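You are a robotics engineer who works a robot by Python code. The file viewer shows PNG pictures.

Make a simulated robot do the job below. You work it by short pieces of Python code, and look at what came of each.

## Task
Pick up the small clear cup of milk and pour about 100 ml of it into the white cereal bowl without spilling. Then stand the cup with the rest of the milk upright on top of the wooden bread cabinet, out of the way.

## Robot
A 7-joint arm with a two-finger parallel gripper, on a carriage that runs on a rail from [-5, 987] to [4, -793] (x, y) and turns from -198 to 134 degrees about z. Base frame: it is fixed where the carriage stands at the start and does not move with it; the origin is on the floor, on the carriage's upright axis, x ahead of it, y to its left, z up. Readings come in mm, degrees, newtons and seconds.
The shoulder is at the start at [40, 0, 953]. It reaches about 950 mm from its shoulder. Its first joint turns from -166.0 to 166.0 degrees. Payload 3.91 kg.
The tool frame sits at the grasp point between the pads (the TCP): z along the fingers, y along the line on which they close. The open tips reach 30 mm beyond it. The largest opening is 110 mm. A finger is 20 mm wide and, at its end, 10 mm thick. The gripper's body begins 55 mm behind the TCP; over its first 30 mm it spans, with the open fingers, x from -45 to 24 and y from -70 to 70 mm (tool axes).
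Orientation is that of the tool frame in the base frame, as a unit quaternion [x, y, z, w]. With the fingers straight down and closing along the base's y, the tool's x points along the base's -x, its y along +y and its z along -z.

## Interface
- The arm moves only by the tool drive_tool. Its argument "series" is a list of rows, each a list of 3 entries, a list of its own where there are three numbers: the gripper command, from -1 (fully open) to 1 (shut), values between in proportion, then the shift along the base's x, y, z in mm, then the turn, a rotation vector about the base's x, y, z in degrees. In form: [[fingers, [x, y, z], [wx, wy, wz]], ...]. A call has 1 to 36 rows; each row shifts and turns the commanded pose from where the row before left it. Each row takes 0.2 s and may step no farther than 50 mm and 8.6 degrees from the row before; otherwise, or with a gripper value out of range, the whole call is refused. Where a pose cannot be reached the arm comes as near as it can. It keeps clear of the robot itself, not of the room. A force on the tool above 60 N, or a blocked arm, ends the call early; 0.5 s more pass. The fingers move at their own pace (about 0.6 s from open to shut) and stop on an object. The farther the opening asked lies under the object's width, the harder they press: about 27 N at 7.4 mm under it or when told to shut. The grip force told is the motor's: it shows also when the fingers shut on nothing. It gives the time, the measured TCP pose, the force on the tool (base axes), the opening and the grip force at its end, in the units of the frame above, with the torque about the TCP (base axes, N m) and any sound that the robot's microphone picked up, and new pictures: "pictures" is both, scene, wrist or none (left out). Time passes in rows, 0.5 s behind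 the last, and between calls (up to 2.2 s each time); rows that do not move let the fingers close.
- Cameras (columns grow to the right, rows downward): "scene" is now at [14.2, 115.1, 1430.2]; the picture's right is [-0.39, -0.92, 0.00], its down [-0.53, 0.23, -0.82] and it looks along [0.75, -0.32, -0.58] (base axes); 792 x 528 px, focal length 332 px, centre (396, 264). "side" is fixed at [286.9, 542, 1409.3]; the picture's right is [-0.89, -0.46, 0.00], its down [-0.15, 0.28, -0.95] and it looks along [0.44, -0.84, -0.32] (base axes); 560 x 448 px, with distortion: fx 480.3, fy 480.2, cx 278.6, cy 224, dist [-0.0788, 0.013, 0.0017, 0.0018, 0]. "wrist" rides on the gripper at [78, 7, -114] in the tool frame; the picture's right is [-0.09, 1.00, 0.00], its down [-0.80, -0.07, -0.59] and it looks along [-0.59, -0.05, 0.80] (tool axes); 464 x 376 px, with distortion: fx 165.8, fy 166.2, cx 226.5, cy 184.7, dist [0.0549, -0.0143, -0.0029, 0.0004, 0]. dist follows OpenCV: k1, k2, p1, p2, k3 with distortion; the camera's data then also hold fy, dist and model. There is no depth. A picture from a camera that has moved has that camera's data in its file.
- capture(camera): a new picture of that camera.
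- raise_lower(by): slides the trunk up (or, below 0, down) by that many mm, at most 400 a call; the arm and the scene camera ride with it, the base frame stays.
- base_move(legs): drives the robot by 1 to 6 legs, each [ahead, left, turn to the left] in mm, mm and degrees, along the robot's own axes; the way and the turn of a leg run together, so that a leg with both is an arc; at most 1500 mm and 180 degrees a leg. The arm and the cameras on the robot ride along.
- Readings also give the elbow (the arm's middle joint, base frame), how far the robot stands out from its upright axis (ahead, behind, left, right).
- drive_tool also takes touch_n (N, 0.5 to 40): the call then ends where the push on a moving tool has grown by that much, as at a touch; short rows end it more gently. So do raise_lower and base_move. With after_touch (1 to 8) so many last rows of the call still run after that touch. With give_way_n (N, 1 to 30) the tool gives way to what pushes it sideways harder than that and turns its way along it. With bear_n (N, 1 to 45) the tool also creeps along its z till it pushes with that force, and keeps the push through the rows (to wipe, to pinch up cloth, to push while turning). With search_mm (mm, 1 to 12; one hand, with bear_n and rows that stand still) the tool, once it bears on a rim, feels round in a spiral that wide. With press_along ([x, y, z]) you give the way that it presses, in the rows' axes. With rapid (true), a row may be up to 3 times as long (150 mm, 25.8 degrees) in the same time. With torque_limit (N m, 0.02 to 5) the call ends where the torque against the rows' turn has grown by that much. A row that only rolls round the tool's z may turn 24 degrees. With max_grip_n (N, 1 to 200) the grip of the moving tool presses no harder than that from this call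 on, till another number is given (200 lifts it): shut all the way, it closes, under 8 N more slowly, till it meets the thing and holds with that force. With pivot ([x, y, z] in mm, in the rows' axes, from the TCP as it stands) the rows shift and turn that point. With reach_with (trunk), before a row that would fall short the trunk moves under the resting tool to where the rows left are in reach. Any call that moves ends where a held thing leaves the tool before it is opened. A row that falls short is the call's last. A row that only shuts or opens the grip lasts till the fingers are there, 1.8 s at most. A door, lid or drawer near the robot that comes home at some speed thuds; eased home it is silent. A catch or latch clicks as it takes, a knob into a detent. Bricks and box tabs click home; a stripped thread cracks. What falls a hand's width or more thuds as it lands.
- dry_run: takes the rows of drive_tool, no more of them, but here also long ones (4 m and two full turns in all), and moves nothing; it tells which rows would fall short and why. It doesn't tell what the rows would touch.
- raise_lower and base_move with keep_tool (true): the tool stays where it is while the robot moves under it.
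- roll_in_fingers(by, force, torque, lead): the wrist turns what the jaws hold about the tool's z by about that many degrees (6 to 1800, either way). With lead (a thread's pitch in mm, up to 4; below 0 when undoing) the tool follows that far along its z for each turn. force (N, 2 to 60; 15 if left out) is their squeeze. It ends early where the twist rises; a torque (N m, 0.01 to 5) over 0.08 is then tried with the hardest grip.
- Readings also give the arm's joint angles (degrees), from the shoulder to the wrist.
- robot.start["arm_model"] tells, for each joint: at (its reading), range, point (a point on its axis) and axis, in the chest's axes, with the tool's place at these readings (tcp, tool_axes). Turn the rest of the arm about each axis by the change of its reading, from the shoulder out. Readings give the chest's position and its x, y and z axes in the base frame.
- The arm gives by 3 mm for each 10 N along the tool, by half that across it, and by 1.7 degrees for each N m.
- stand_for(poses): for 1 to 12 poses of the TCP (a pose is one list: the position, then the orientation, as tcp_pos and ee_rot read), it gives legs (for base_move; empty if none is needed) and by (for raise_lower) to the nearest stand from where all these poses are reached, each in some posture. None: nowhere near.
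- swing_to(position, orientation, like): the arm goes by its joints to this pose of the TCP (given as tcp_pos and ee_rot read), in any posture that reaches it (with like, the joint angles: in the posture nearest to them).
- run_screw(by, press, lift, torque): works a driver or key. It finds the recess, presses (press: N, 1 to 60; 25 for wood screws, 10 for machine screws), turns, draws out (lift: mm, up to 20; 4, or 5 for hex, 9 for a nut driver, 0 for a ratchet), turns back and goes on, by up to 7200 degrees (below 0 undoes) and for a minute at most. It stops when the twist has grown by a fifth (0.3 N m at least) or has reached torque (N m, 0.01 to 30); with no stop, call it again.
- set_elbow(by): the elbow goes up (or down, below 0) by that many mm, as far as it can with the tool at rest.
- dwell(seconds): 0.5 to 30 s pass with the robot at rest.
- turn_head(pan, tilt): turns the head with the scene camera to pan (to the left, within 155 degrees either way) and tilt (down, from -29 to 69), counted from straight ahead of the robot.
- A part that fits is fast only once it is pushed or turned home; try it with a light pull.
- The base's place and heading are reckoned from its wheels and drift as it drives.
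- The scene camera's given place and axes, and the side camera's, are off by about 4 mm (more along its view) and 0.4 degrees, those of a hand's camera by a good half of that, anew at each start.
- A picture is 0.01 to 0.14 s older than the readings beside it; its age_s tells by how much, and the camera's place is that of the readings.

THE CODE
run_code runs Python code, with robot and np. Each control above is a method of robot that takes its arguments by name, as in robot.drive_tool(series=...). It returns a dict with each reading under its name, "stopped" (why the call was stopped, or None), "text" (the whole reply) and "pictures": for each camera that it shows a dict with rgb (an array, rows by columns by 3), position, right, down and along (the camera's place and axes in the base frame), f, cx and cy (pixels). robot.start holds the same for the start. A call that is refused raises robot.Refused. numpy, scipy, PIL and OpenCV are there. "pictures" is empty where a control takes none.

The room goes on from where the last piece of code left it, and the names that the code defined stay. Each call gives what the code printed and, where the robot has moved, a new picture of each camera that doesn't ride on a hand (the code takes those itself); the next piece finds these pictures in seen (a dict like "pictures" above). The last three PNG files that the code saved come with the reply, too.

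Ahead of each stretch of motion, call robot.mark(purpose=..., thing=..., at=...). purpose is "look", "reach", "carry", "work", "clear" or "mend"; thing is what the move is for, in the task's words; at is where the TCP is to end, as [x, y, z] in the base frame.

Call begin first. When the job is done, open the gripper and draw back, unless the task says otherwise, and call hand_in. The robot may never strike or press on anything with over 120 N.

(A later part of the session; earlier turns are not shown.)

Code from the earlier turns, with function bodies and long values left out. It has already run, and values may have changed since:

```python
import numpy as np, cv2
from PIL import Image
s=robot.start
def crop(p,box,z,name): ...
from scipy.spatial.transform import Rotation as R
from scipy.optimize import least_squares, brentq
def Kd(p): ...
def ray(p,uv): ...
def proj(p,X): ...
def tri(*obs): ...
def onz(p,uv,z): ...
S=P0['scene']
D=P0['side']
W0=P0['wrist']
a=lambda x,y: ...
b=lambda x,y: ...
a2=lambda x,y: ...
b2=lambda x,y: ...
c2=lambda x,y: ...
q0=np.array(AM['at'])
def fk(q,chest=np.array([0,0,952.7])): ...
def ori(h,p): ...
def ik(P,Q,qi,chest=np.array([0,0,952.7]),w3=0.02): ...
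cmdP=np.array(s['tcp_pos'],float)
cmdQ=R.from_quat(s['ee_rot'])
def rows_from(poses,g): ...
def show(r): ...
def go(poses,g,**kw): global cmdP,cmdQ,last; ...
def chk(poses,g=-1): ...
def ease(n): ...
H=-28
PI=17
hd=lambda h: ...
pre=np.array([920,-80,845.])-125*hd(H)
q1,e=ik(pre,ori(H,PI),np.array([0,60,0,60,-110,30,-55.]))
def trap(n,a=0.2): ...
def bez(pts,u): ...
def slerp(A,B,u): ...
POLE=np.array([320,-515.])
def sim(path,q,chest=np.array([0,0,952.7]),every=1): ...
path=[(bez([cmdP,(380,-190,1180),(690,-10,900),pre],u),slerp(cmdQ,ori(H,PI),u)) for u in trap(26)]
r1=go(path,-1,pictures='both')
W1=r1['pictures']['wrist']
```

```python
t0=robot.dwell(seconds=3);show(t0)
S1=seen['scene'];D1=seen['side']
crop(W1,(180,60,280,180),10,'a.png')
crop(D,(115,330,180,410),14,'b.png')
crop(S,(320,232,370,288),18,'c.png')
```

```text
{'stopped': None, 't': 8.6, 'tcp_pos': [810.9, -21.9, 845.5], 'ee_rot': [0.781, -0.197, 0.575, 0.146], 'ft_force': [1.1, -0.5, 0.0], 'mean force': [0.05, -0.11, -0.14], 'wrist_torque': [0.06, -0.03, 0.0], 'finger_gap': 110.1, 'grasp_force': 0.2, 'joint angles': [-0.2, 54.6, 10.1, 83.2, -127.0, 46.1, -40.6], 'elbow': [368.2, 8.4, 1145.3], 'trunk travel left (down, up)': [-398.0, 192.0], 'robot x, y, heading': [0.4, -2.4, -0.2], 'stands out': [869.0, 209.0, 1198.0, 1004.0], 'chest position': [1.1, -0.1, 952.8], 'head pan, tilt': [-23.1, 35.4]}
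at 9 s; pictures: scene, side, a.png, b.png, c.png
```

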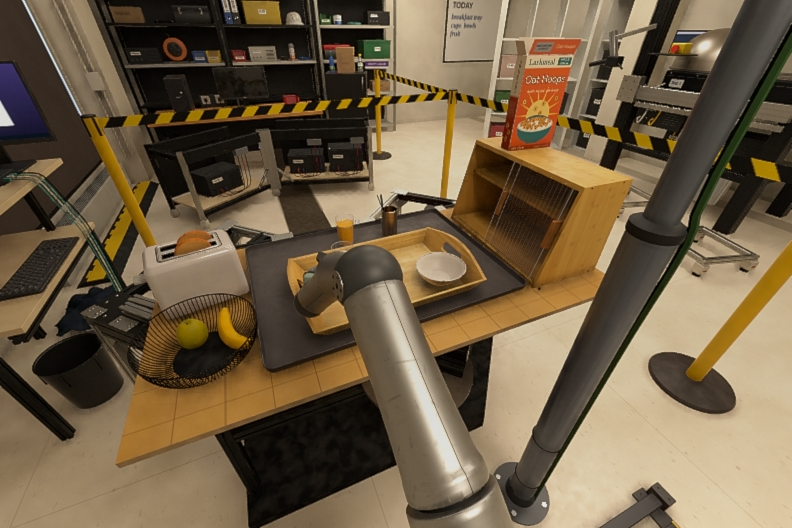

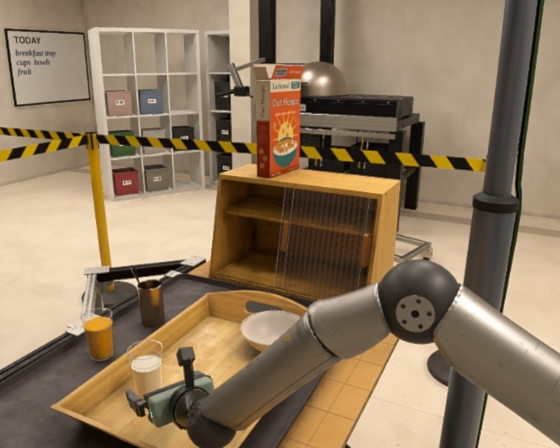

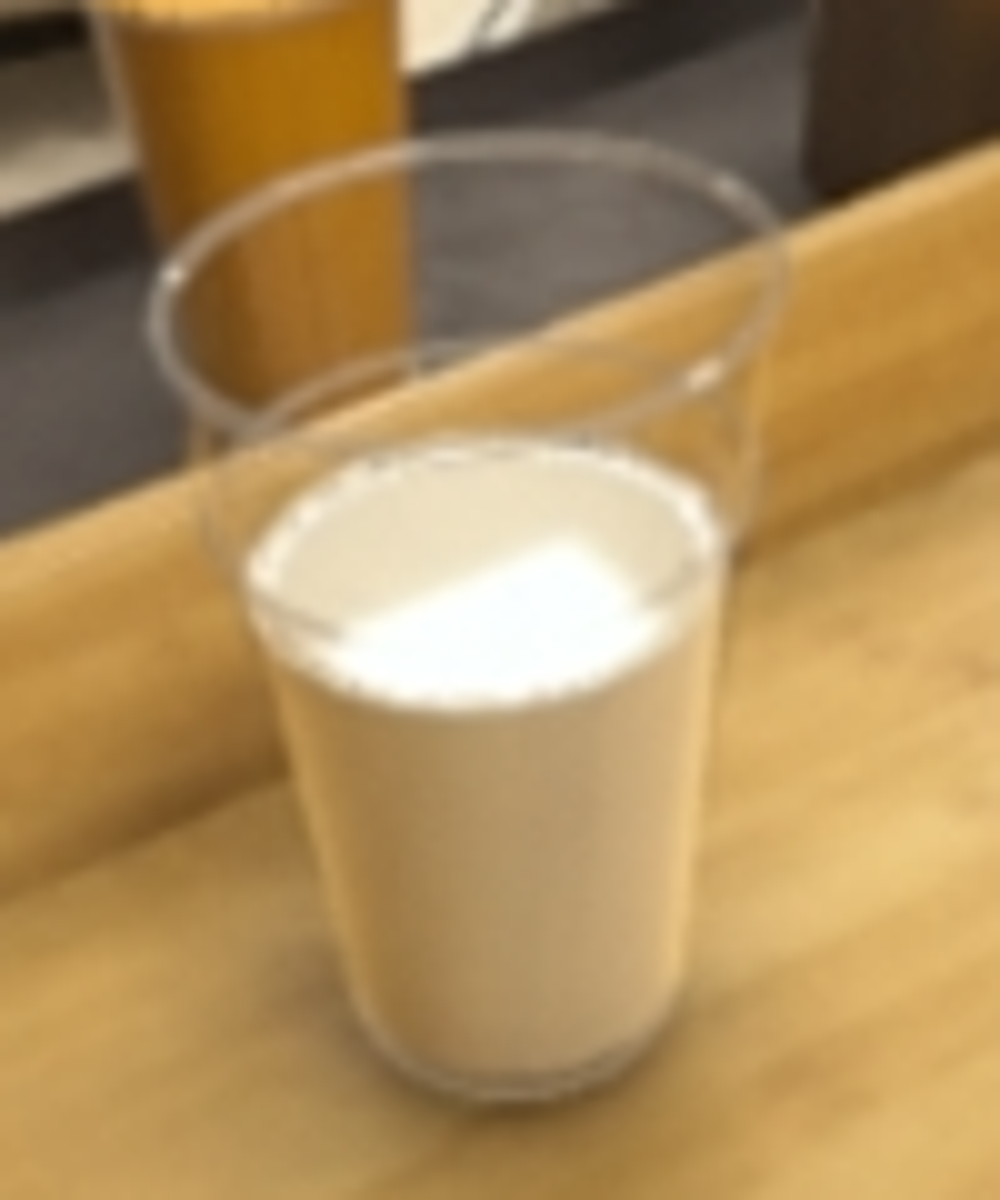

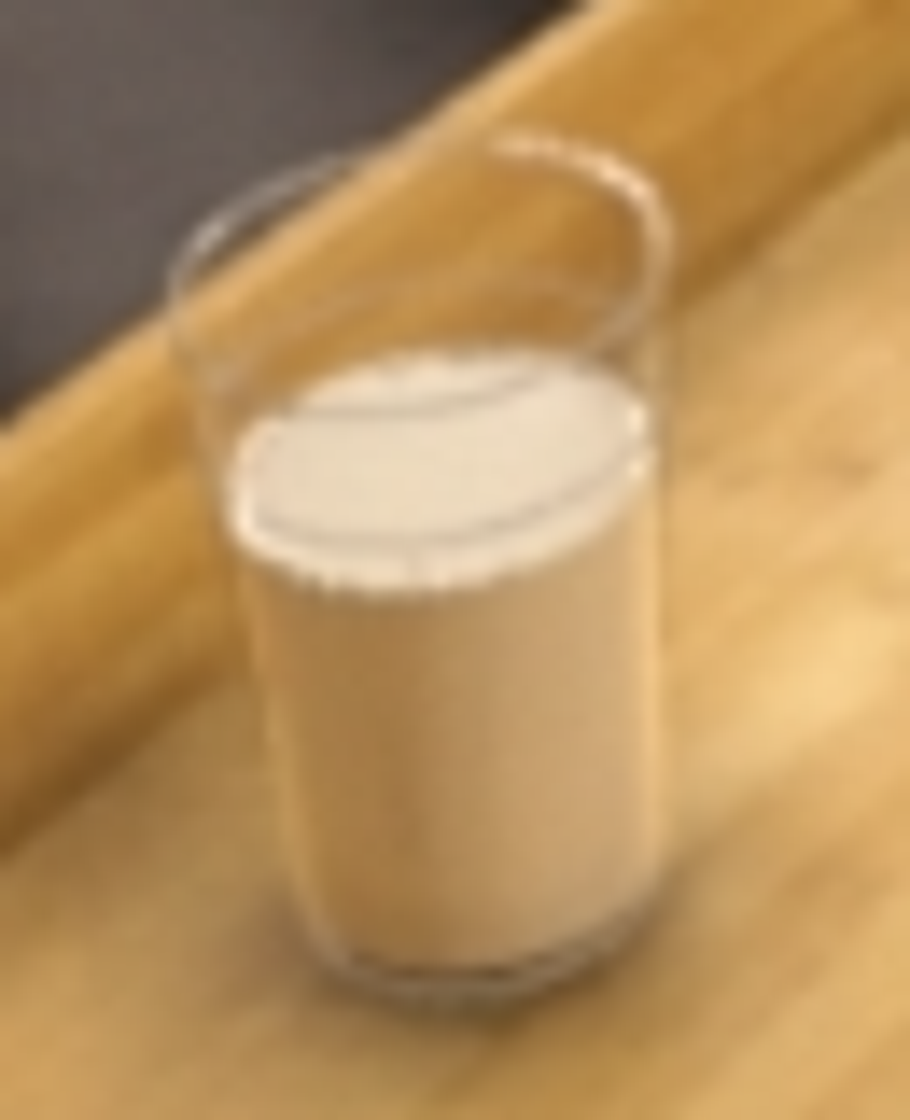

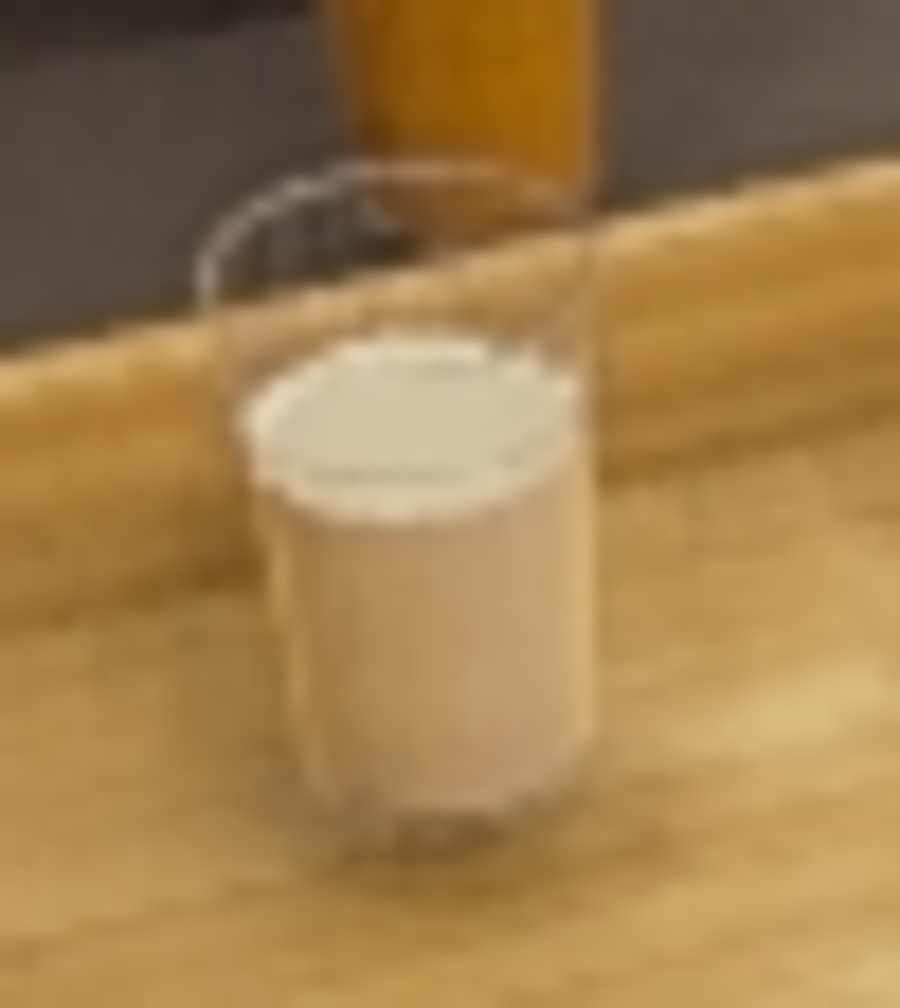

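```python
def cv(x0,y0,z): return lambda pts:np.array([(x0+(x+.5)/z-.5,y0+(y+.5)/z-.5) for x,y in pts])
cw=cv(180,60,10);cd=cv(115,330,14);cs=cv(320,232,18);cW=cv(0,0,3);cA=cv(270,190,5);cB=cv(60,270,4)
circ={
'rim':[('W1',cw([(157,320),(175,273),(280,193),(400,155),(550,142),(650,155),(728,186),(780,260),(755,325),(703,377),(600,422),(250,425),(190,385)])),('D',cd([(178,300),(210,235),(320,170),(510,145),(580,157),(635,185),(660,240),(630,320),(520,385),(400,411),(310,410)])),('S',cs([(205,280),(235,225),(300,190),(420,168),(540,190),(440,368)]))],
'ring':[('W1',cw([(300,395),(420,352),(590,347),(690,385),(745,440),(690,570),(650,600),(330,632),(270,602)])),('D',cd([(330,305),(480,272),(600,295),(580,490),(480,533),(380,545),(290,532)]))],
'milk':[('W1',cw([(247,580),(290,505),(370,453),(480,433),(600,443),(690,482),(724,540),(690,630),(600,688),(480,713),(370,700),(285,655)])),('D',cd([(228,490),(260,420),(370,360),(490,345),(600,368),(652,430),(610,515),(510,572),(400,594),(290,575)])),('S',cs([(243,425),(310,360),(420,332),(530,352),(582,405),(520,487),(390,525),(290,500)]))],
'mbot':[('W1',cw([(380,1020),(440,1062),(510,1075),(590,1060),(655,1015)])),('D',cd([(335,940),(420,965),(520,957),(610,915)]))],
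'foot':[('W1',cw([(365,1030),(430,1085),(510,1103),(600,1083),(668,1025)])),('D',cd([(325,965),(380,997),(450,1003),(540,983),(630,930)]))],
'bowl':[('W1',cW([(1213,275),(1235,243),(1290,222),(1360,216),(1225,310),(1280,353),(1380,392)])),('S',cA([(731,380),(760,333),(840,310),(920,322),(970,358),(982,395),(945,442),(870,461),(790,444)])),('D',cB([(722,232),(755,185),(850,161),(940,175),(992,228),(955,280),(860,304),(770,287)]))]}
feat=[[('S',a(790,187)),('D',b(585,95)),('W1',c2(1040,138))],[('S',a(95,343)),('D',(53,406)),('W1',c2(303,428))],[('S',a(765,263)),('D',b(598,184)),('W1',c2(1014,233))],[('S',a(1083,446)),('D',b(1085,208))],[('S',a2(619,670)),('D',b2(769,579))],[('S',a2(812,635)),('D',b2(841,520))],[('S',a2(186,479)),('D',b2(118,494))],[('S',a2(312,521)),('D',b2(320,513))],[('S',a2(437,1074)),('D',b2(726,1056))],[('W0',c2(338,546)),('D',b2(938,938))],[('W0',c2(1246,474)),('S',(116,462))],[('W0',c2(600,310)),('S',(521,493))],[('S',(656,226)),('D',(496,201))]]
cams={'S':(S,0),'D':(D,1),'W1':(W1,2),'W0':(W0,2)}
def adj(p,e):
    M=np.stack([p['right'],p['down'],p['along']],1);M2=M@R.from_rotvec(e[3:],degrees=True).as_matrix()
    q=dict(p);q['position']=p['position']+M@e[:3];q['right'],q['down'],q['along']=M2.T;return q
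th=np.linspace(0,2*np.pi,181)
def circle(c,r): return np.array(c)+r*np.stack([np.cos(th),np.sin(th),0*th],1)
def cdist(p,X,pts):
    uv=proj(p,X);A=uv[:-1];d=uv[1:]-A;out=[]
    for x in pts:
        t=np.clip(((x-A)*d).sum(1)/(d*d).sum(1),0,1);e=x-A-t[:,None]*d;n=np.linalg.norm(e,axis=1);i=n.argmin();out.append(n[i]*np.sign(d[i,0]*e[i,1]-d[i,1]*e[i,0]))
    return np.array(out)
F0=np.array([tri(*[(cams[c][0],uv) for c,uv in f])[0] for f in feat])
def res(x):
    E=x[:18].reshape(3,6);C={k:adj(p,E[i]) for k,(p,i) in cams.items()}
    out=[(E/np.array([[3,3,5,.3,.3,.3]]*2+[[1.7,1.7,2.5,.17,.17,.17]])).ravel()]
    for j,n in enumerate(['rim','ring','milk','mbot','foot']):
        for c,pts in circ[n]: out.append(cdist(C[c],circle([x[18],x[19],x[20+2*j]],x[21+2*j]),pts)/.4)
    for c,pts in circ['bowl']: out.append(cdist(C[c],circle(x[30:33],x[33]),pts)/.5)
    for f,X in zip(feat,x[34:].reshape(-1,3)):
        for c,uv in f: out.append((proj(C[c],X)[0]-uv)/.8)
    return np.concatenate(out)
x0=np.r_[np.zeros(18),920,-80,860,36,835,34,822,32,748,25,744,26,770,-368,796,85,F0.ravel()]
ft=least_squares(res,x0,loss='soft_l1');x=ft.x
print(x[:18].reshape(3,6));print('cup',x[18:20],x[20:30].reshape(-1,2));print('bowl',x[30:34]);print(x[34:].reshape(-1,3));print(np.sqrt((ft.fun**2).mean()))
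print(np.sqrt(np.diag(np.linalg.inv(ft.jac.T@ft.jac)))[18:34])
EC=x[:18].reshape(3,6).copy();XF=x.copy()
Pt=np.array(r1['tcp_pos']);Qt=R.from_quat(r1['ee_rot'])
for cam in (W1,adj(W1,EC[2])): print((proj(cam,Pt+Qt.apply([[10,-55,30],[-10,-55,30],[10,55,30],[-10,55,30]]))+.5)*3)
```

```text
[[ 1.23  0.41  0.71  0.17 -0.02 -0.31]
 [ 0.41 -1.37  2.52 -0.09  0.33 -0.14]
 [-0.65  1.35 -0.01 -0.12 -0.02  0.11]]
cup [908.32 -78.91] [[862.84  34.77]
 [840.11  33.47]
 [829.75  30.85]
 [760.65  26.09]
 [755.54  27.21]]
bowl [ 759.62 -361.42  809.12   81.9 ]
[[1021.79 -450.35  796.94]
 [ 997.07   85.9   803.92]
 [ 988.94 -414.28  753.49]
 [ 651.85 -462.15  800.3 ]
 [ 609.4  -701.97 1077.77]
 [ 604.67 -886.22 1079.51]
 [1137.67 -707.06 1078.38]
 [ 963.49 -721.81 1080.44]
 [ 597.43 -637.13  749.81]
 [ 503.16 -906.98  745.6 ]
 [ 505.62  493.35  740.53]
 [ 314.07 -535.47   -7.42]
 [ 317.98 -526.51 1141.61]]
0.5142666083095979
[2.8  2.17 2.28 0.32 2.39 0.37 2.44 0.3  2.97 1.07 2.92 0.77 2.51 3.46 2.64 0.65]
[[501.16 468.31]
 [519.42 521.81]
 [854.76 438.67]
 [847.12 496.3 ]]
[[503.2  463.27]
 [521.46 517.08]
 [857.07 432.67]
 [849.3  490.74]]
at 9 s; pictures: none, as the robot has not moved
```

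```python
tips=Pt+Qt.apply([[0,-55,30],[0,55,30]]);tipuv=cW([(518,494.5),(858,467)])
def res2(x):
    E=x[:18].reshape(3,6)
    return np.r_[res(x),((proj(adj(W1,E[2]),tips)-tipuv)/.7).ravel(),(x[34+11*3+2]-8)/8]
ft=least_squares(res2,XF,loss='soft_l1');x=ft.x
print(x[:18].reshape(3,6));print('cup',x[18:20],x[20:30].reshape(-1,2));print('bowl',x[30:34]);print(x[34:].reshape(-1,3));print(np.sqrt((ft.fun**2).mean()))
EC=x[:18].reshape(3,6).copy();XF=x.copy()
def cupvol(tilt,Hh,r0,r1_,head=0):
    z=np.linspace(0,Hh,600);r=r0+(r1_-r0)*z/Hh;t=np.radians(tilt)
    d=r1_-(Hh-z)/np.tan(t)-head/np.sin(t);c=np.clip(d/r,-1,1)
    A=r*r*(np.arccos(c)-c*np.sqrt(1-c*c));return A.mean()*Hh/1000
Hh=x[20]-x[26];hm=x[24]-x[26];ra=x[21]-1.1;rb=x[25]-(ra-x[25])*hm/(Hh-hm)
V0=np.pi*hm*(rb**2+rb*x[25]+x[25]**2)/3000
print(Hh,hm,ra,rb,V0)
for t in range(40,86,2): print(t,round(V0-cupvol(t,Hh,rb,ra),1),round(V0-cupvol(t,Hh,rb,ra,1.5),1))
```

```text
[[ 0.93  0.11 -0.    0.23 -0.07 -0.36]
 [-0.16 -2.01  1.07 -0.07  0.28 -0.12]
 [-2.37  0.09 -0.2  -0.15 -0.    0.1 ]]
cup [909.99 -78.03] [[863.71  34.8 ]
 [840.95  33.49]
 [830.58  30.88]
 [761.41  26.12]
 [756.28  27.24]]
bowl [ 761.22 -360.99  809.95   82.  ]
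[[1023.82 -449.95  797.74]
 [ 998.89   86.95  804.6 ]
 [ 990.82 -413.74  754.31]
 [ 653.53 -462.06  800.98]
 [ 610.94 -701.93 1078.95]
 [ 606.33 -886.28 1080.8 ]
 [1139.64 -706.36 1080.02]
 [ 965.35 -721.35 1081.93]
 [ 599.21 -637.28  750.48]
 [ 504.99 -910.19  744.52]
 [ 507.85  495.76  737.98]
 [ 313.02 -530.93    6.3 ]
 [ 319.   -526.59 1142.56]]
0.5232962362704765
102.29986412727908 69.16905739774154 33.699564898199974 24.98379007829926 170.14615336272757
40 -17.5 -23.6
42 -11.6 -17.8
44 -5.4 -11.7
46 1.2 -5.3
48 8.1 1.4
50 15.4 8.6
52 23.2 16.2
54 31.5 24.3
56 40.5 33.0
58 50.2 42.4
60 60.7 52.6
62 71.9 63.7
64 83.4 75.2
66 94.6 86.6
68 105.6 97.8
70 116.2 108.7
72 126.2 119.1
74 135.6 128.9
76 144.3 138.1
78 152.1 146.5
80 159.1 154.1
82 164.8 160.7
84 169.0 166.0
at 9 s; pictures: none, as the robot has not moved
```

```python
CUP=np.array([910,-78,755.5]);G=np.array([910,-78,806.])-2*hd(H)
robot.mark(purpose='reach',thing='small clear cup of milk',at=[float(v) for v in G])
path=[(bez([cmdP,G-50*hd(H)+[0,0,12],G],u),ori(H,PI)) for u in ease(8)]
chk(path)
r2=go(path,np.linspace(-1,-.65,8),pictures='wrist')
W2=r2['pictures']['wrist']
def overlay(p,curves,z,name,box=None):
    im=cv2.resize(p['rgb'],None,fx=z,fy=z,interpolation=cv2.INTER_CUBIC)
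    for X in curves:
        for u in ((proj(p,X)+.5)*z-.5)[::(4 if len(X)>100 else 1)]:
            if np.abs(u).max()<1e4: cv2.circle(im,(int(round(u[0])),int(round(u[1]))),1,(255,0,0),-1)
    im=Image.fromarray(im)
    if box: im=im.crop([v*z for v in box])
    im.save(name)
overlay(adj(W2,EC[2]),[circle([XF[18],XF[19],XF[20+2*j]],XF[21+2*j]) for j in range(3)]+[circle(XF[30:33],XF[33])],3,'a.png')
```

```text
8 max step 22.5848894729834 1.716928847559227e-14 every row is in reach
{'stopped': None, 't': 10.7, 'tcp_pos': [909.5, -77.9, 805.3], 'ee_rot': [0.78, -0.194, 0.577, 0.145], 'ft_force': [-0.1, 0.2, -0.2], 'wrist_torque': [-0.01, -0.01, 0.02], 'finger_gap': 91.0, 'grasp_force': 0.1, 'joint angles': [1.9, 72.8, 7.5, 50.4, -118.3, 33.7, -56.0], 'elbow': [416.5, -7.3, 1030.0], "joints allow a turn about the tool's z of": [260.0, -120.0], 'trunk travel left (down, up)': [-398.0, 192.0], 'robot x, y, heading': [0.4, -2.4, -0.2], 'stands out': [963.0, 209.0, 1198.0, 1004.0], 'chest position': [1.1, -0.1, 952.8], 'head pan, tilt': [-23.1, 35.4]}
at 11 s; pictures: scene, side, a.png
```

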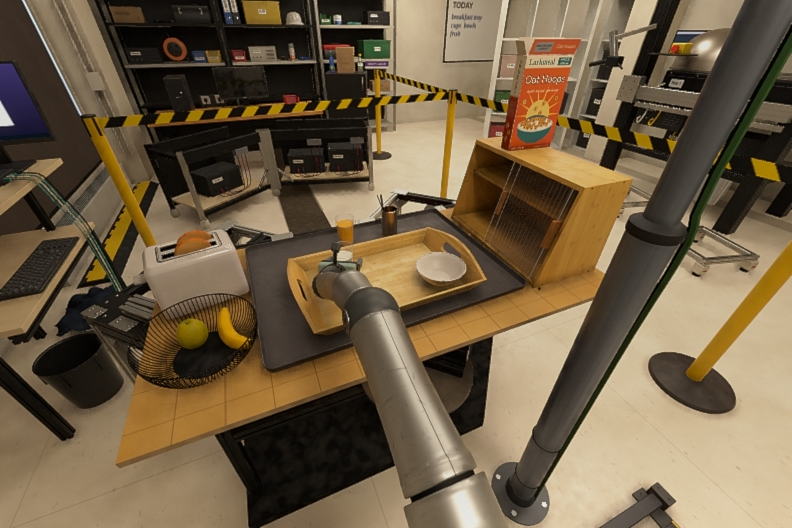

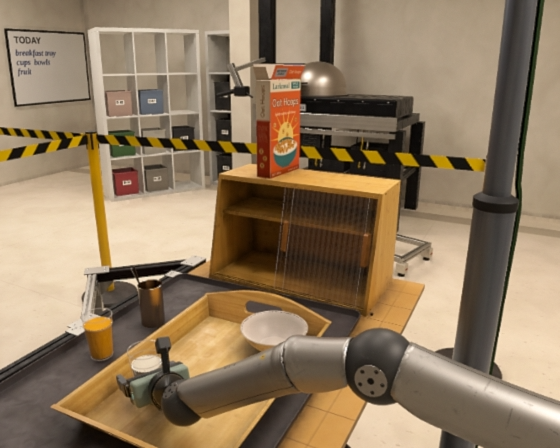

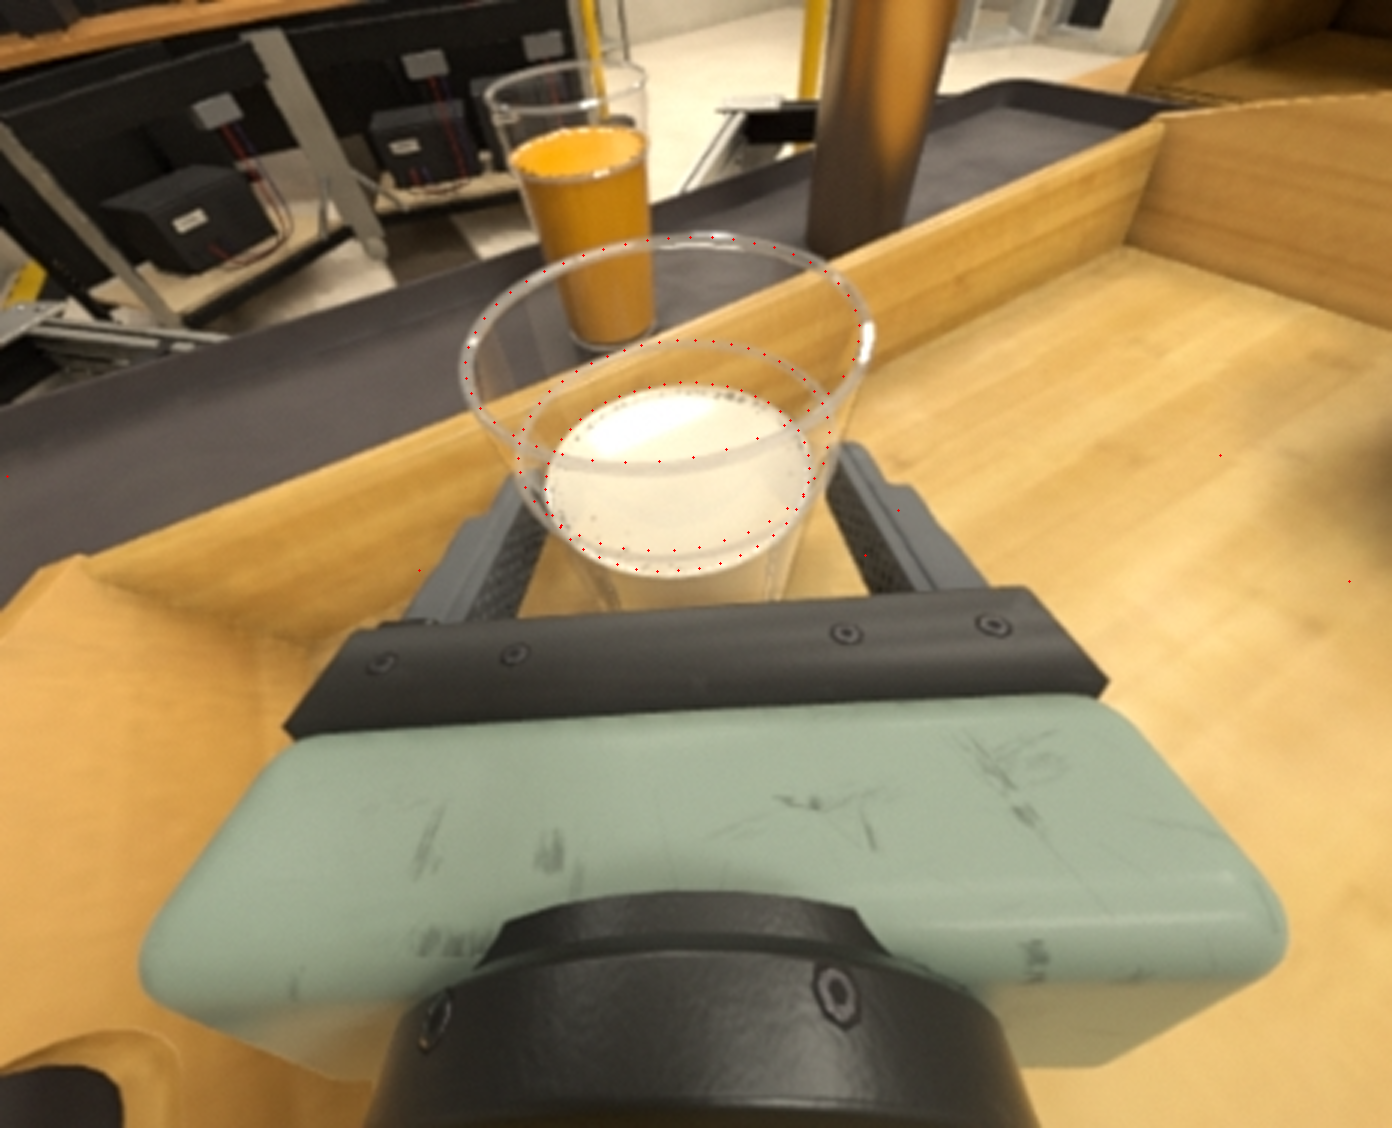

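```python
r3=go([(cmdP,cmdQ)],1,max_grip_n=18,pictures='wrist')
W3=r3['pictures']['wrist']
crop(W2,(140,65,310,215),7,'a.png');crop(W3,(140,65,310,215),7,'b.png')
```

```text
{'stopped': None, 't': 12.1, 'tcp_pos': [908.0, -77.7, 806.2], 'ee_rot': [0.78, -0.194, 0.577, 0.145], 'ft_force': [-0.4, -0.9, -0.1], 'mean force': [-0.04, 0.02, -0.05], 'wrist_torque': [-0.01, 0.0, -0.02], 'finger_gap': 62.2, 'grasp_force': 16.5, 'joint angles': [1.9, 72.6, 7.5, 50.8, -118.5, 33.7, -55.6], 'elbow': [415.2, -9.6, 1029.7], "joints allow a turn about the tool's z of": [260.0, -120.0], 'trunk travel left (down, up)': [-398.0, 192.0], 'robot x, y, heading': [0.4, -2.4, -0.2], 'stands out': [956.0, 209.0, 1198.0, 1004.0], 'chest position': [1.1, -0.1, 952.8], 'head pan, tilt': [-23.1, 35.4]}
at 12 s; pictures: scene, side, a.png, b.png
```

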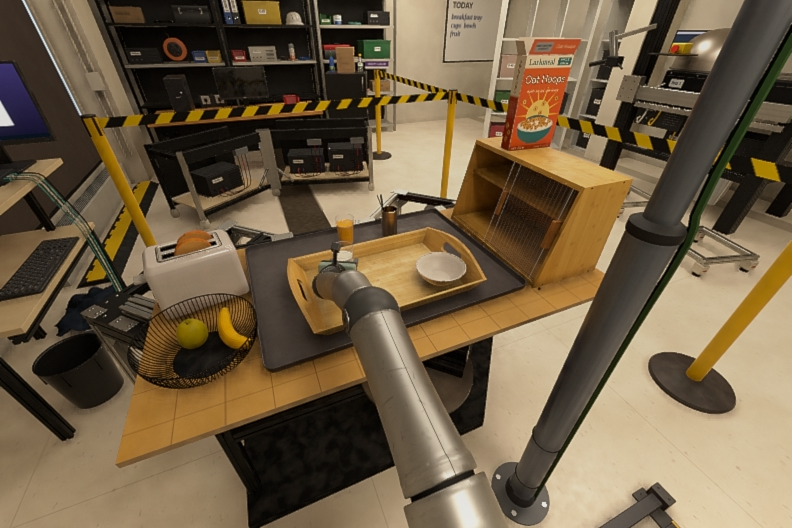

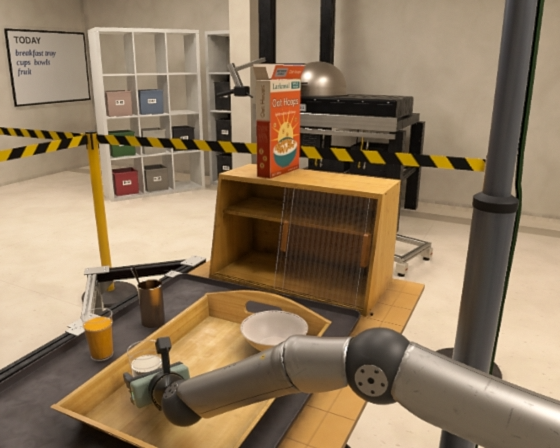

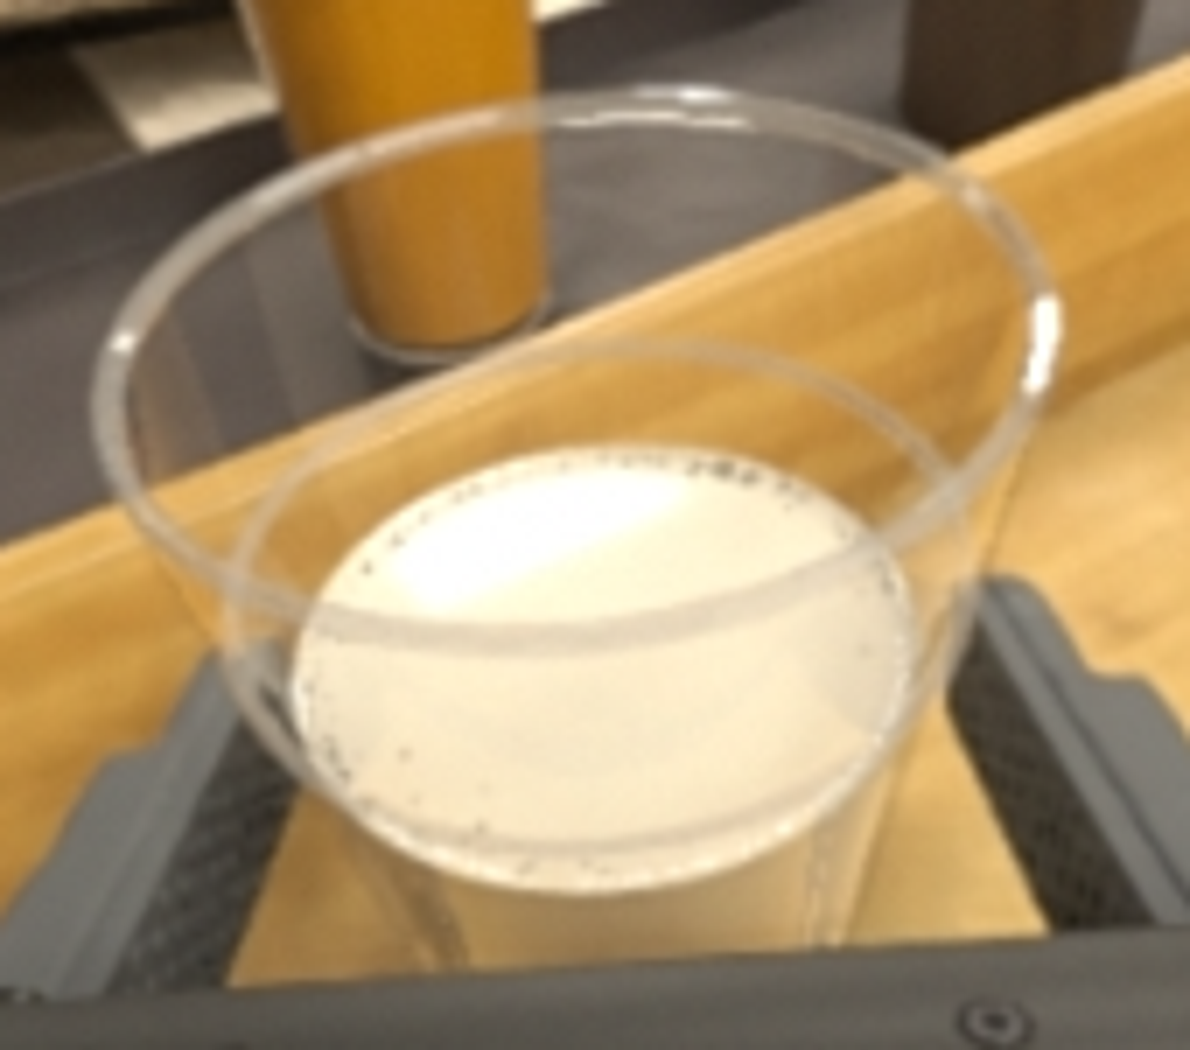

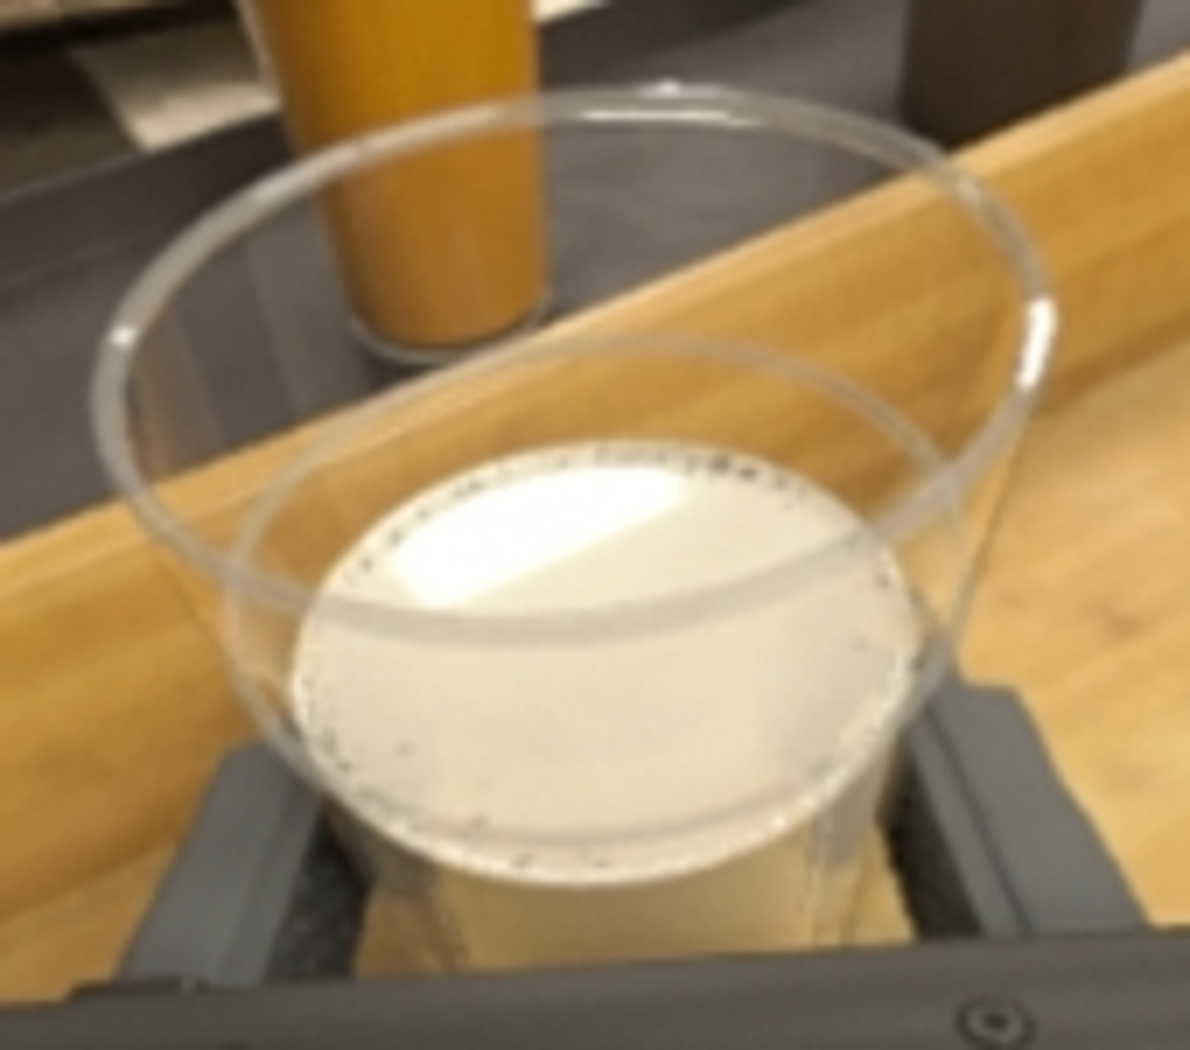

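```python
c7=cv(140,65,7);cams['W3']=(W3,2)
RIM3=c7([(106,400),(122,337),(220,225),(360,150),(520,110),(670,100),(830,122),(965,188),(1040,320),(1005,430),(870,540),(700,607),(540,630),(380,622),(220,572),(130,490)])
circ['rim'].append(('W3',RIM3))
circ['ring'].append(('W3',c7([(232,620),(260,510),(350,425),(620,342),(760,355),(880,410),(955,580),(900,720),(740,810),(580,838),(460,828),(270,730)])))
circ['milk'].append(('W3',c7([(291,685),(340,565),(450,476),(620,438),(760,455),(860,520),(915,625),(875,742),(760,838),(580,884),(440,860),(330,782)])))
ft=least_squares(res2,XF,loss='soft_l1');x=ft.x
print(x[:18].reshape(3,6));print('cup',x[18:20],x[20:30].reshape(-1,2));print('bowl',x[30:34]);print(x[34:].reshape(-1,3));print(np.sqrt((ft.fun**2).mean()))
EC=x[:18].reshape(3,6).copy();XF=x.copy()
Hh=x[20]-x[26];hm=x[24]-x[26];ra=x[21]-1.1;rb=(x[25]-(ra-x[25])*hm/(Hh-hm)+x[27])/2
V0=np.pi*hm*(rb**2+rb*x[25]+x[25]**2)/3000
print(Hh,hm,ra,rb,V0)
for t in [44,46,48,64,66,67,68,69,70]: print(t,round(V0-cupvol(t,Hh,rb,ra),1),round(V0-cupvol(t,Hh,rb,ra,1.5),1))
Pg=np.array(r3['tcp_pos']);Qg=R.from_quat(r3['ee_rot'])
rimT=Qg.inv().apply(np.r_[x[18:20],x[20]]-Pg);axT=Qg.inv().apply([0,0,1]);footT=Qg.inv().apply(np.r_[x[18:20],x[28]-1]-Pg)
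lipT=rimT+Qg.inv().apply(hd(H))*x[21]
print(rimT,axT,footT,lipT,np.degrees(np.arctan2(-axT[2],axT[0])))
cupT=np.vstack([Qg.inv().apply(circle([x[18],x[19],x[28]-1+u*(x[20]-x[28]+1)],27.5+u*8.5)[::5]-Pg) for u in np.linspace(0,1,30)])
fingT=np.array([[i,j,k] for i in(-10,0,10) for j in(-43,-31,31,43) for k in np.linspace(-55,30,12)]+[[i,j,k] for i in(-45,24) for j in(-60,0,60) for k in(-55,-85,-130)])
BOWL=x[30:33].copy();BR=x[33]
def pourpose(h,t,s_,z):
    Q=ori(h,PI+t);return BOWL+hd(h)*s_+[0,0,z]-Q.apply(lipT),Q
from scipy.spatial import cKDTree
nl=onz(adj(S,EC[0]),a(220,717),803);print('near left',nl)
def clear(P,Q):
    bt=cKDTree(np.vstack([circle(BOWL-[0,0,d],BR-d*d/80) for d in range(0,50,4)]));wt=cKDTree(np.linspace([656,-462,803],nl+[3,0,0],200))
    X=P+Q.apply(np.vstack([cupT,fingT]));return round(bt.query(X)[0].min()),round(wt.query(X)[0].min()),round(X[:,2].min()-755)
from scipy.interpolate import PchipInterpolator as PC
HP=-57
sf=PC([20,44,56,72],[-66,-38,-33,-30]);zf=PC([20,44,56,72],[82,57,43,29])
for t in range(20,73,4):
    P,Q=pourpose(HP,t,sf(t),zf(t));print(t,P,clear(P,Q))
Pp,Qp=pourpose(HP,20,sf(20),zf(20))
us=trap(20,.35)
path=[(bez([cmdP,cmdP+[0,0,75],Pp-60*hd(HP-35)+[0,0,25],Pp],u),ori(H+(HP-H)*np.clip((u-.1)/.9,0,1),PI+20*np.clip((u-.5)/.5,0,1)**1.5)) for u in us]
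print([clear(*p) for p in path])
pp=[pourpose(HP,t,sf(t),zf(t)) for t in range(24,73,4)]
sim(path+pp,r3['joint angles'],every=2);chk(path+pp,1)
```

```text
[[ 0.81 -0.13  1.26  0.23 -0.11 -0.44]
 [ 0.01 -0.98  4.64 -0.05  0.2  -0.2 ]
 [-1.84 -0.07 -0.46 -0.22 -0.16 -0.03]]
cup [908.55 -76.87] [[864.42  34.61]
 [841.88  33.35]
 [831.8   30.6 ]
 [762.71  25.75]
 [757.69  26.92]]
bowl [ 762.16 -360.54  810.01   81.8 ]
[[1024.96 -449.33  797.29]
 [ 996.91   87.27  805.53]
 [ 991.82 -413.17  753.95]
 [ 654.99 -461.78  801.01]
 [ 613.67 -702.66 1078.18]
 [ 609.63 -887.78 1079.97]
 [1140.56 -704.63 1079.48]
 [ 967.01 -720.33 1081.34]
 [ 601.31 -637.53  750.28]
 [ 508.88 -916.79  741.67]
 [ 511.01  497.82  732.87]
 [ 314.61 -532.76    5.41]
 [ 321.88 -528.83 1141.4 ]]
0.6594269859260257
101.70312613766134 69.08512442515666 33.51019442634969 25.09241261046373 168.83079573798597
44 -5.6 -11.8
46 0.9 -5.5
48 7.8 1.1
64 82.5 74.3
66 93.6 85.6
67 99.1 91.2
68 104.5 96.7
69 109.8 102.2
70 114.9 107.5
[ 55.71  -0.86 -16.91] [ 0.96  0.   -0.29] [-47.32  -1.11  14.56] [65.82 -0.88 16.19] 16.982865752480283
near left [633.7  76.1 803. ]
20 [ 696.86 -261.6   849.19] (18, 14, 38)
24 [ 698.78 -264.55  849.06] (17, 15, 38)
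28 [ 700.51 -267.22  849.  ] (15, 16, 37)
32 [ 702.03 -269.56  849.  ] (14, 16, 37)
36 [ 703.32 -271.55  849.05] (13, 17, 38)
40 [ 704.35 -273.13  849.14] (13, 18, 38)
44 [ 705.1  -274.28  849.27] (12, 19, 39)
48 [ 705.65 -275.14  849.17] (12, 19, 41)
52 [ 706.14 -275.89  848.98] (12, 20, 42)
56 [ 706.59 -276.58  849.25] (12, 21, 44)
60 [ 707.09 -277.35  850.06] (13, 22, 46)
64 [ 707.71 -278.3   851.11] (13, 24, 50)
68 [ 708.39 -279.35  852.43] (14, 26, 53)
72 [ 709.09 -280.43  854.05] (15, 27, 58)
[(185, 117, 3), (186, 116, 8), (185, 115, 15), (181, 111, 24), (177, 105, 33), (164, 97, 41), (148, 86, 48), (130, 75, 54), (111, 66, 58), (93, 60, 61), (77, 54, 61), (64, 48, 60), (54, 42, 58), (47, 43, 55), (40, 36, 51), (33, 26, 47), (27, 19, 44), (22, 16, 41), (19, 14, 39), (18, 14, 38)]
0 [908. -77. 808.] [  -1.   72.    1.   51. -115.   31.  -53.] 0.0 elb [ 413.    7. 1033.] wr [735.  15. 868.] pole 520
2 [906. -79. 820.] [  -1.   70.    0.   53. -115.   31.  -53.] 0.0 elb [ 410.    7. 1045.] wr [733.  13. 880.] pole 520
4 [892. -87. 837.] [  -1.   67.   -0.   58. -114.   33.  -52.] 0.0 elb [ 404.    6. 1068.] wr [723.  12. 897.] pole 520
6 [ 863. -105.  853.] [  -0.   62.   -0.   66. -114.   37.  -50.] 0.0 elb [ 392.    3. 1101.] wr [701.   5. 913.] pole 517
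8 [ 824. -132.  863.] [   1.   56.   -0.   75. -116.   41.  -45.] 0.0 elb [ 377.   -5. 1133.] wr [671.  -9. 923.] pole 511
10 [ 782. -163.  866.] [   3.   52.   -0.   84. -116.   43.  -41.] 0.0 elb [ 361.  -16. 1160.] wr [640. -30. 930.] pole 501
12 [ 743. -196.  865.] [   6.   47.   -0.   90. -112.   42.  -43.] 0.0 elb [ 344.  -29. 1182.] wr [615. -56. 942.] pole 486
14 [ 714. -227.  860.] [   9.   45.    0.   92. -105.   39.  -48.] 0.0 elb [ 332.  -44. 1195.] wr [601. -84. 955.] pole 468
16 [ 700. -249.  854.] [ 11.  44.   0.  91. -95.  36. -56.] 0.0 elb [ 328.  -56. 1197.] wr [ 601. -109.  966.] pole 452
18 [ 697. -260.  850.] [ 12.  45.   0.  89. -87.  34. -63.] 0.0 elb [ 328.  -63. 1195.] wr [ 607. -123.  972.] pole 444
20 [ 699. -265.  849.] [ 14.  45.   1.  87. -76.  33. -74.] 0.0 elb [ 328.  -69. 1194.] wr [ 615. -135.  984.] pole 437
22 [ 702. -270.  849.] [ 15.  46.   1.  81. -56.  33. -95.] 0.0 elb [ 328.  -79. 1190.] wr [ 629. -157. 1004.] pole 424
24 [ 704. -273.  849.] [  17.   47.    1.   75.  -37.   37. -114.] 0.0 elb [ 332.  -89. 1182.] wr [ 644. -179. 1021.] pole 412
26 [ 706. -275.  849.] [  18.   50.    1.   68.  -23.   45. -127.] 0.0 elb [ 338.  -99. 1169.] wr [ 658. -202. 1035.] pole 401
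28 [ 707. -277.  849.] [  20.   53.    0.   60.  -13.   54. -136.] 0.0 elb [ 347. -111. 1150.] wr [ 674. -226. 1045.] pole 390
30 [ 708. -278.  851.] [  21.   58.    0.   49.   -6.   66. -142.] 0.0 elb [ 359. -124. 1123.] wr [ 690. -251. 1054.] pole 379
32 [ 709. -280.  854.] [  23.   65.    0.   34.   -1.   80. -145.] 0.0 elb [ 373. -139. 1077.] wr [ 707. -277. 1059.] pole 368
33 max step 26.3648959055172 4.00000000000001 every row is in reach
at 12 s; pictures: scene, side
```

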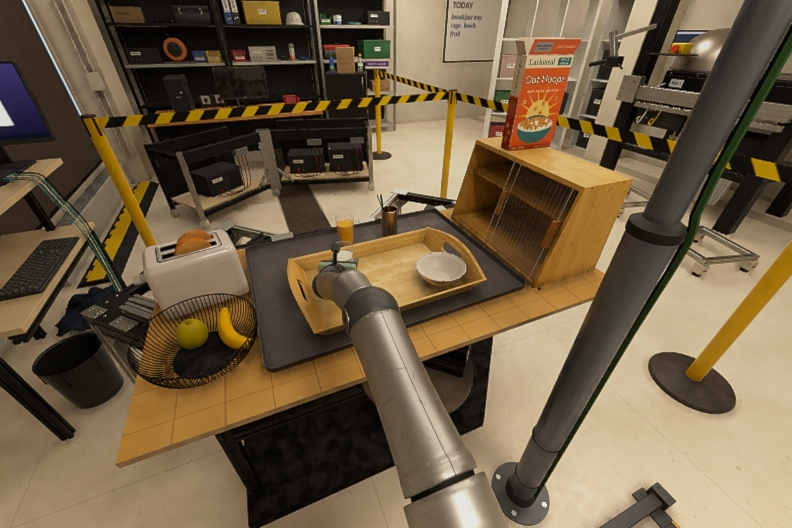

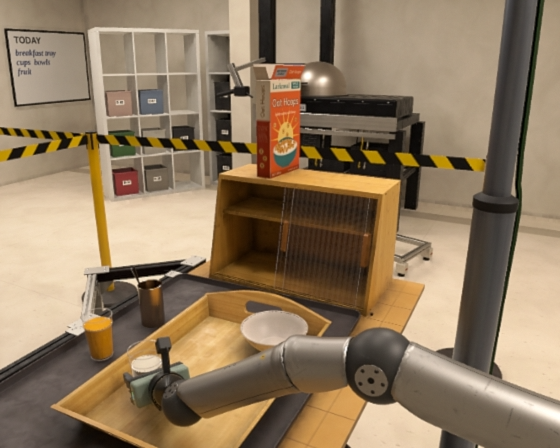

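```python
HP=-59
zf=PC([20,44,56,72],[86,57,43,29])
Pp,Qp=pourpose(HP,20,sf(20),zf(20))
path=[(bez([cmdP,cmdP+[0,0,75],Pp-60*hd(HP-35)+[0,0,22],Pp],u),ori(H+(HP-H)*np.clip((u-.1)/.9,0,1),PI+20*np.clip((u-.5)/.5,0,1)**1.5)) for u in us]
chk(path+[pourpose(HP,t,sf(t),zf(t)) for t in range(24,73,4)],1)
robot.mark(purpose='carry',thing='small clear cup of milk to the white cereal bowl',at=[float(v) for v in Pp])
r4=go(path,1,pictures='wrist')
d4=robot.dwell(seconds=3);show(d4)
W4=robot.capture(camera='wrist')['pictures']['wrist']
def cupcirc(r,c=None,rad=None):
    P=np.array(r['tcp_pos']);Q=R.from_quat(r['ee_rot'])
    return P+Q.apply(Qg.inv().apply(circle([XF[18],XF[19],XF[20] if c is None else c],XF[21] if rad is None else rad)-Pg))
overlay(adj(W4,EC[2]),[cupcirc(d4),circle(BOWL,BR)],3,'a.png')
```

```text
33 max step 25.899159329383902 4.000000000000018 every row is in reach
{'stopped': None, 't': 16.6, 'tcp_pos': [700.5, -261.6, 852.3], 'ee_rot': [0.778, -0.443, 0.389, 0.219], 'ft_force': [0.2, 0.4, -3.0], 'wrist_torque': [0.0, -0.02, -0.02], 'finger_gap': 62.2, 'grasp_force': 15.9, 'joint angles': [18.7, 45.9, 10.4, 86.9, -88.2, 41.5, -65.4], 'elbow': [323.3, -90.9, 1190.1], "joints allow a turn about the tool's z of": [240.0, -100.0], 'trunk travel left (down, up)': [-398.0, 192.0], 'robot x, y, heading': [0.4, -2.4, -0.2], 'stands out': [751.0, 209.0, 1198.0, 1004.0], 'chest position': [1.2, -0.1, 952.3], 'head pan, tilt': [-23.1, 35.4]}
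{'stopped': None, 't': 19.6, 'tcp_pos': [700.4, -261.7, 852.1], 'ee_rot': [0.778, -0.443, 0.389, 0.219], 'ft_force': [0.4, 0.2, -2.2], 'mean force': [0.09, 0.03, -2.19], 'wrist_torque': [0.01, 0.02, -0.02], 'finger_gap': 62.2, 'grasp_force': 15.8, 'joint angles': [18.7, 45.9, 10.4, 87.0, -88.3, 41.5, -65.3], 'elbow': [323.3, -90.9, 1190.1], 'trunk travel left (down, up)': [-398.0, 192.0], 'robot x, y, heading': [0.4, -2.4, -0.2], 'stands out': [751.0, 209.0, 1198.0, 1004.0], 'chest position': [1.2, -0.1, 952.3], 'head pan, tilt': [-23.1, 35.4]}
at 20 s; pictures: scene, side, a.png
```

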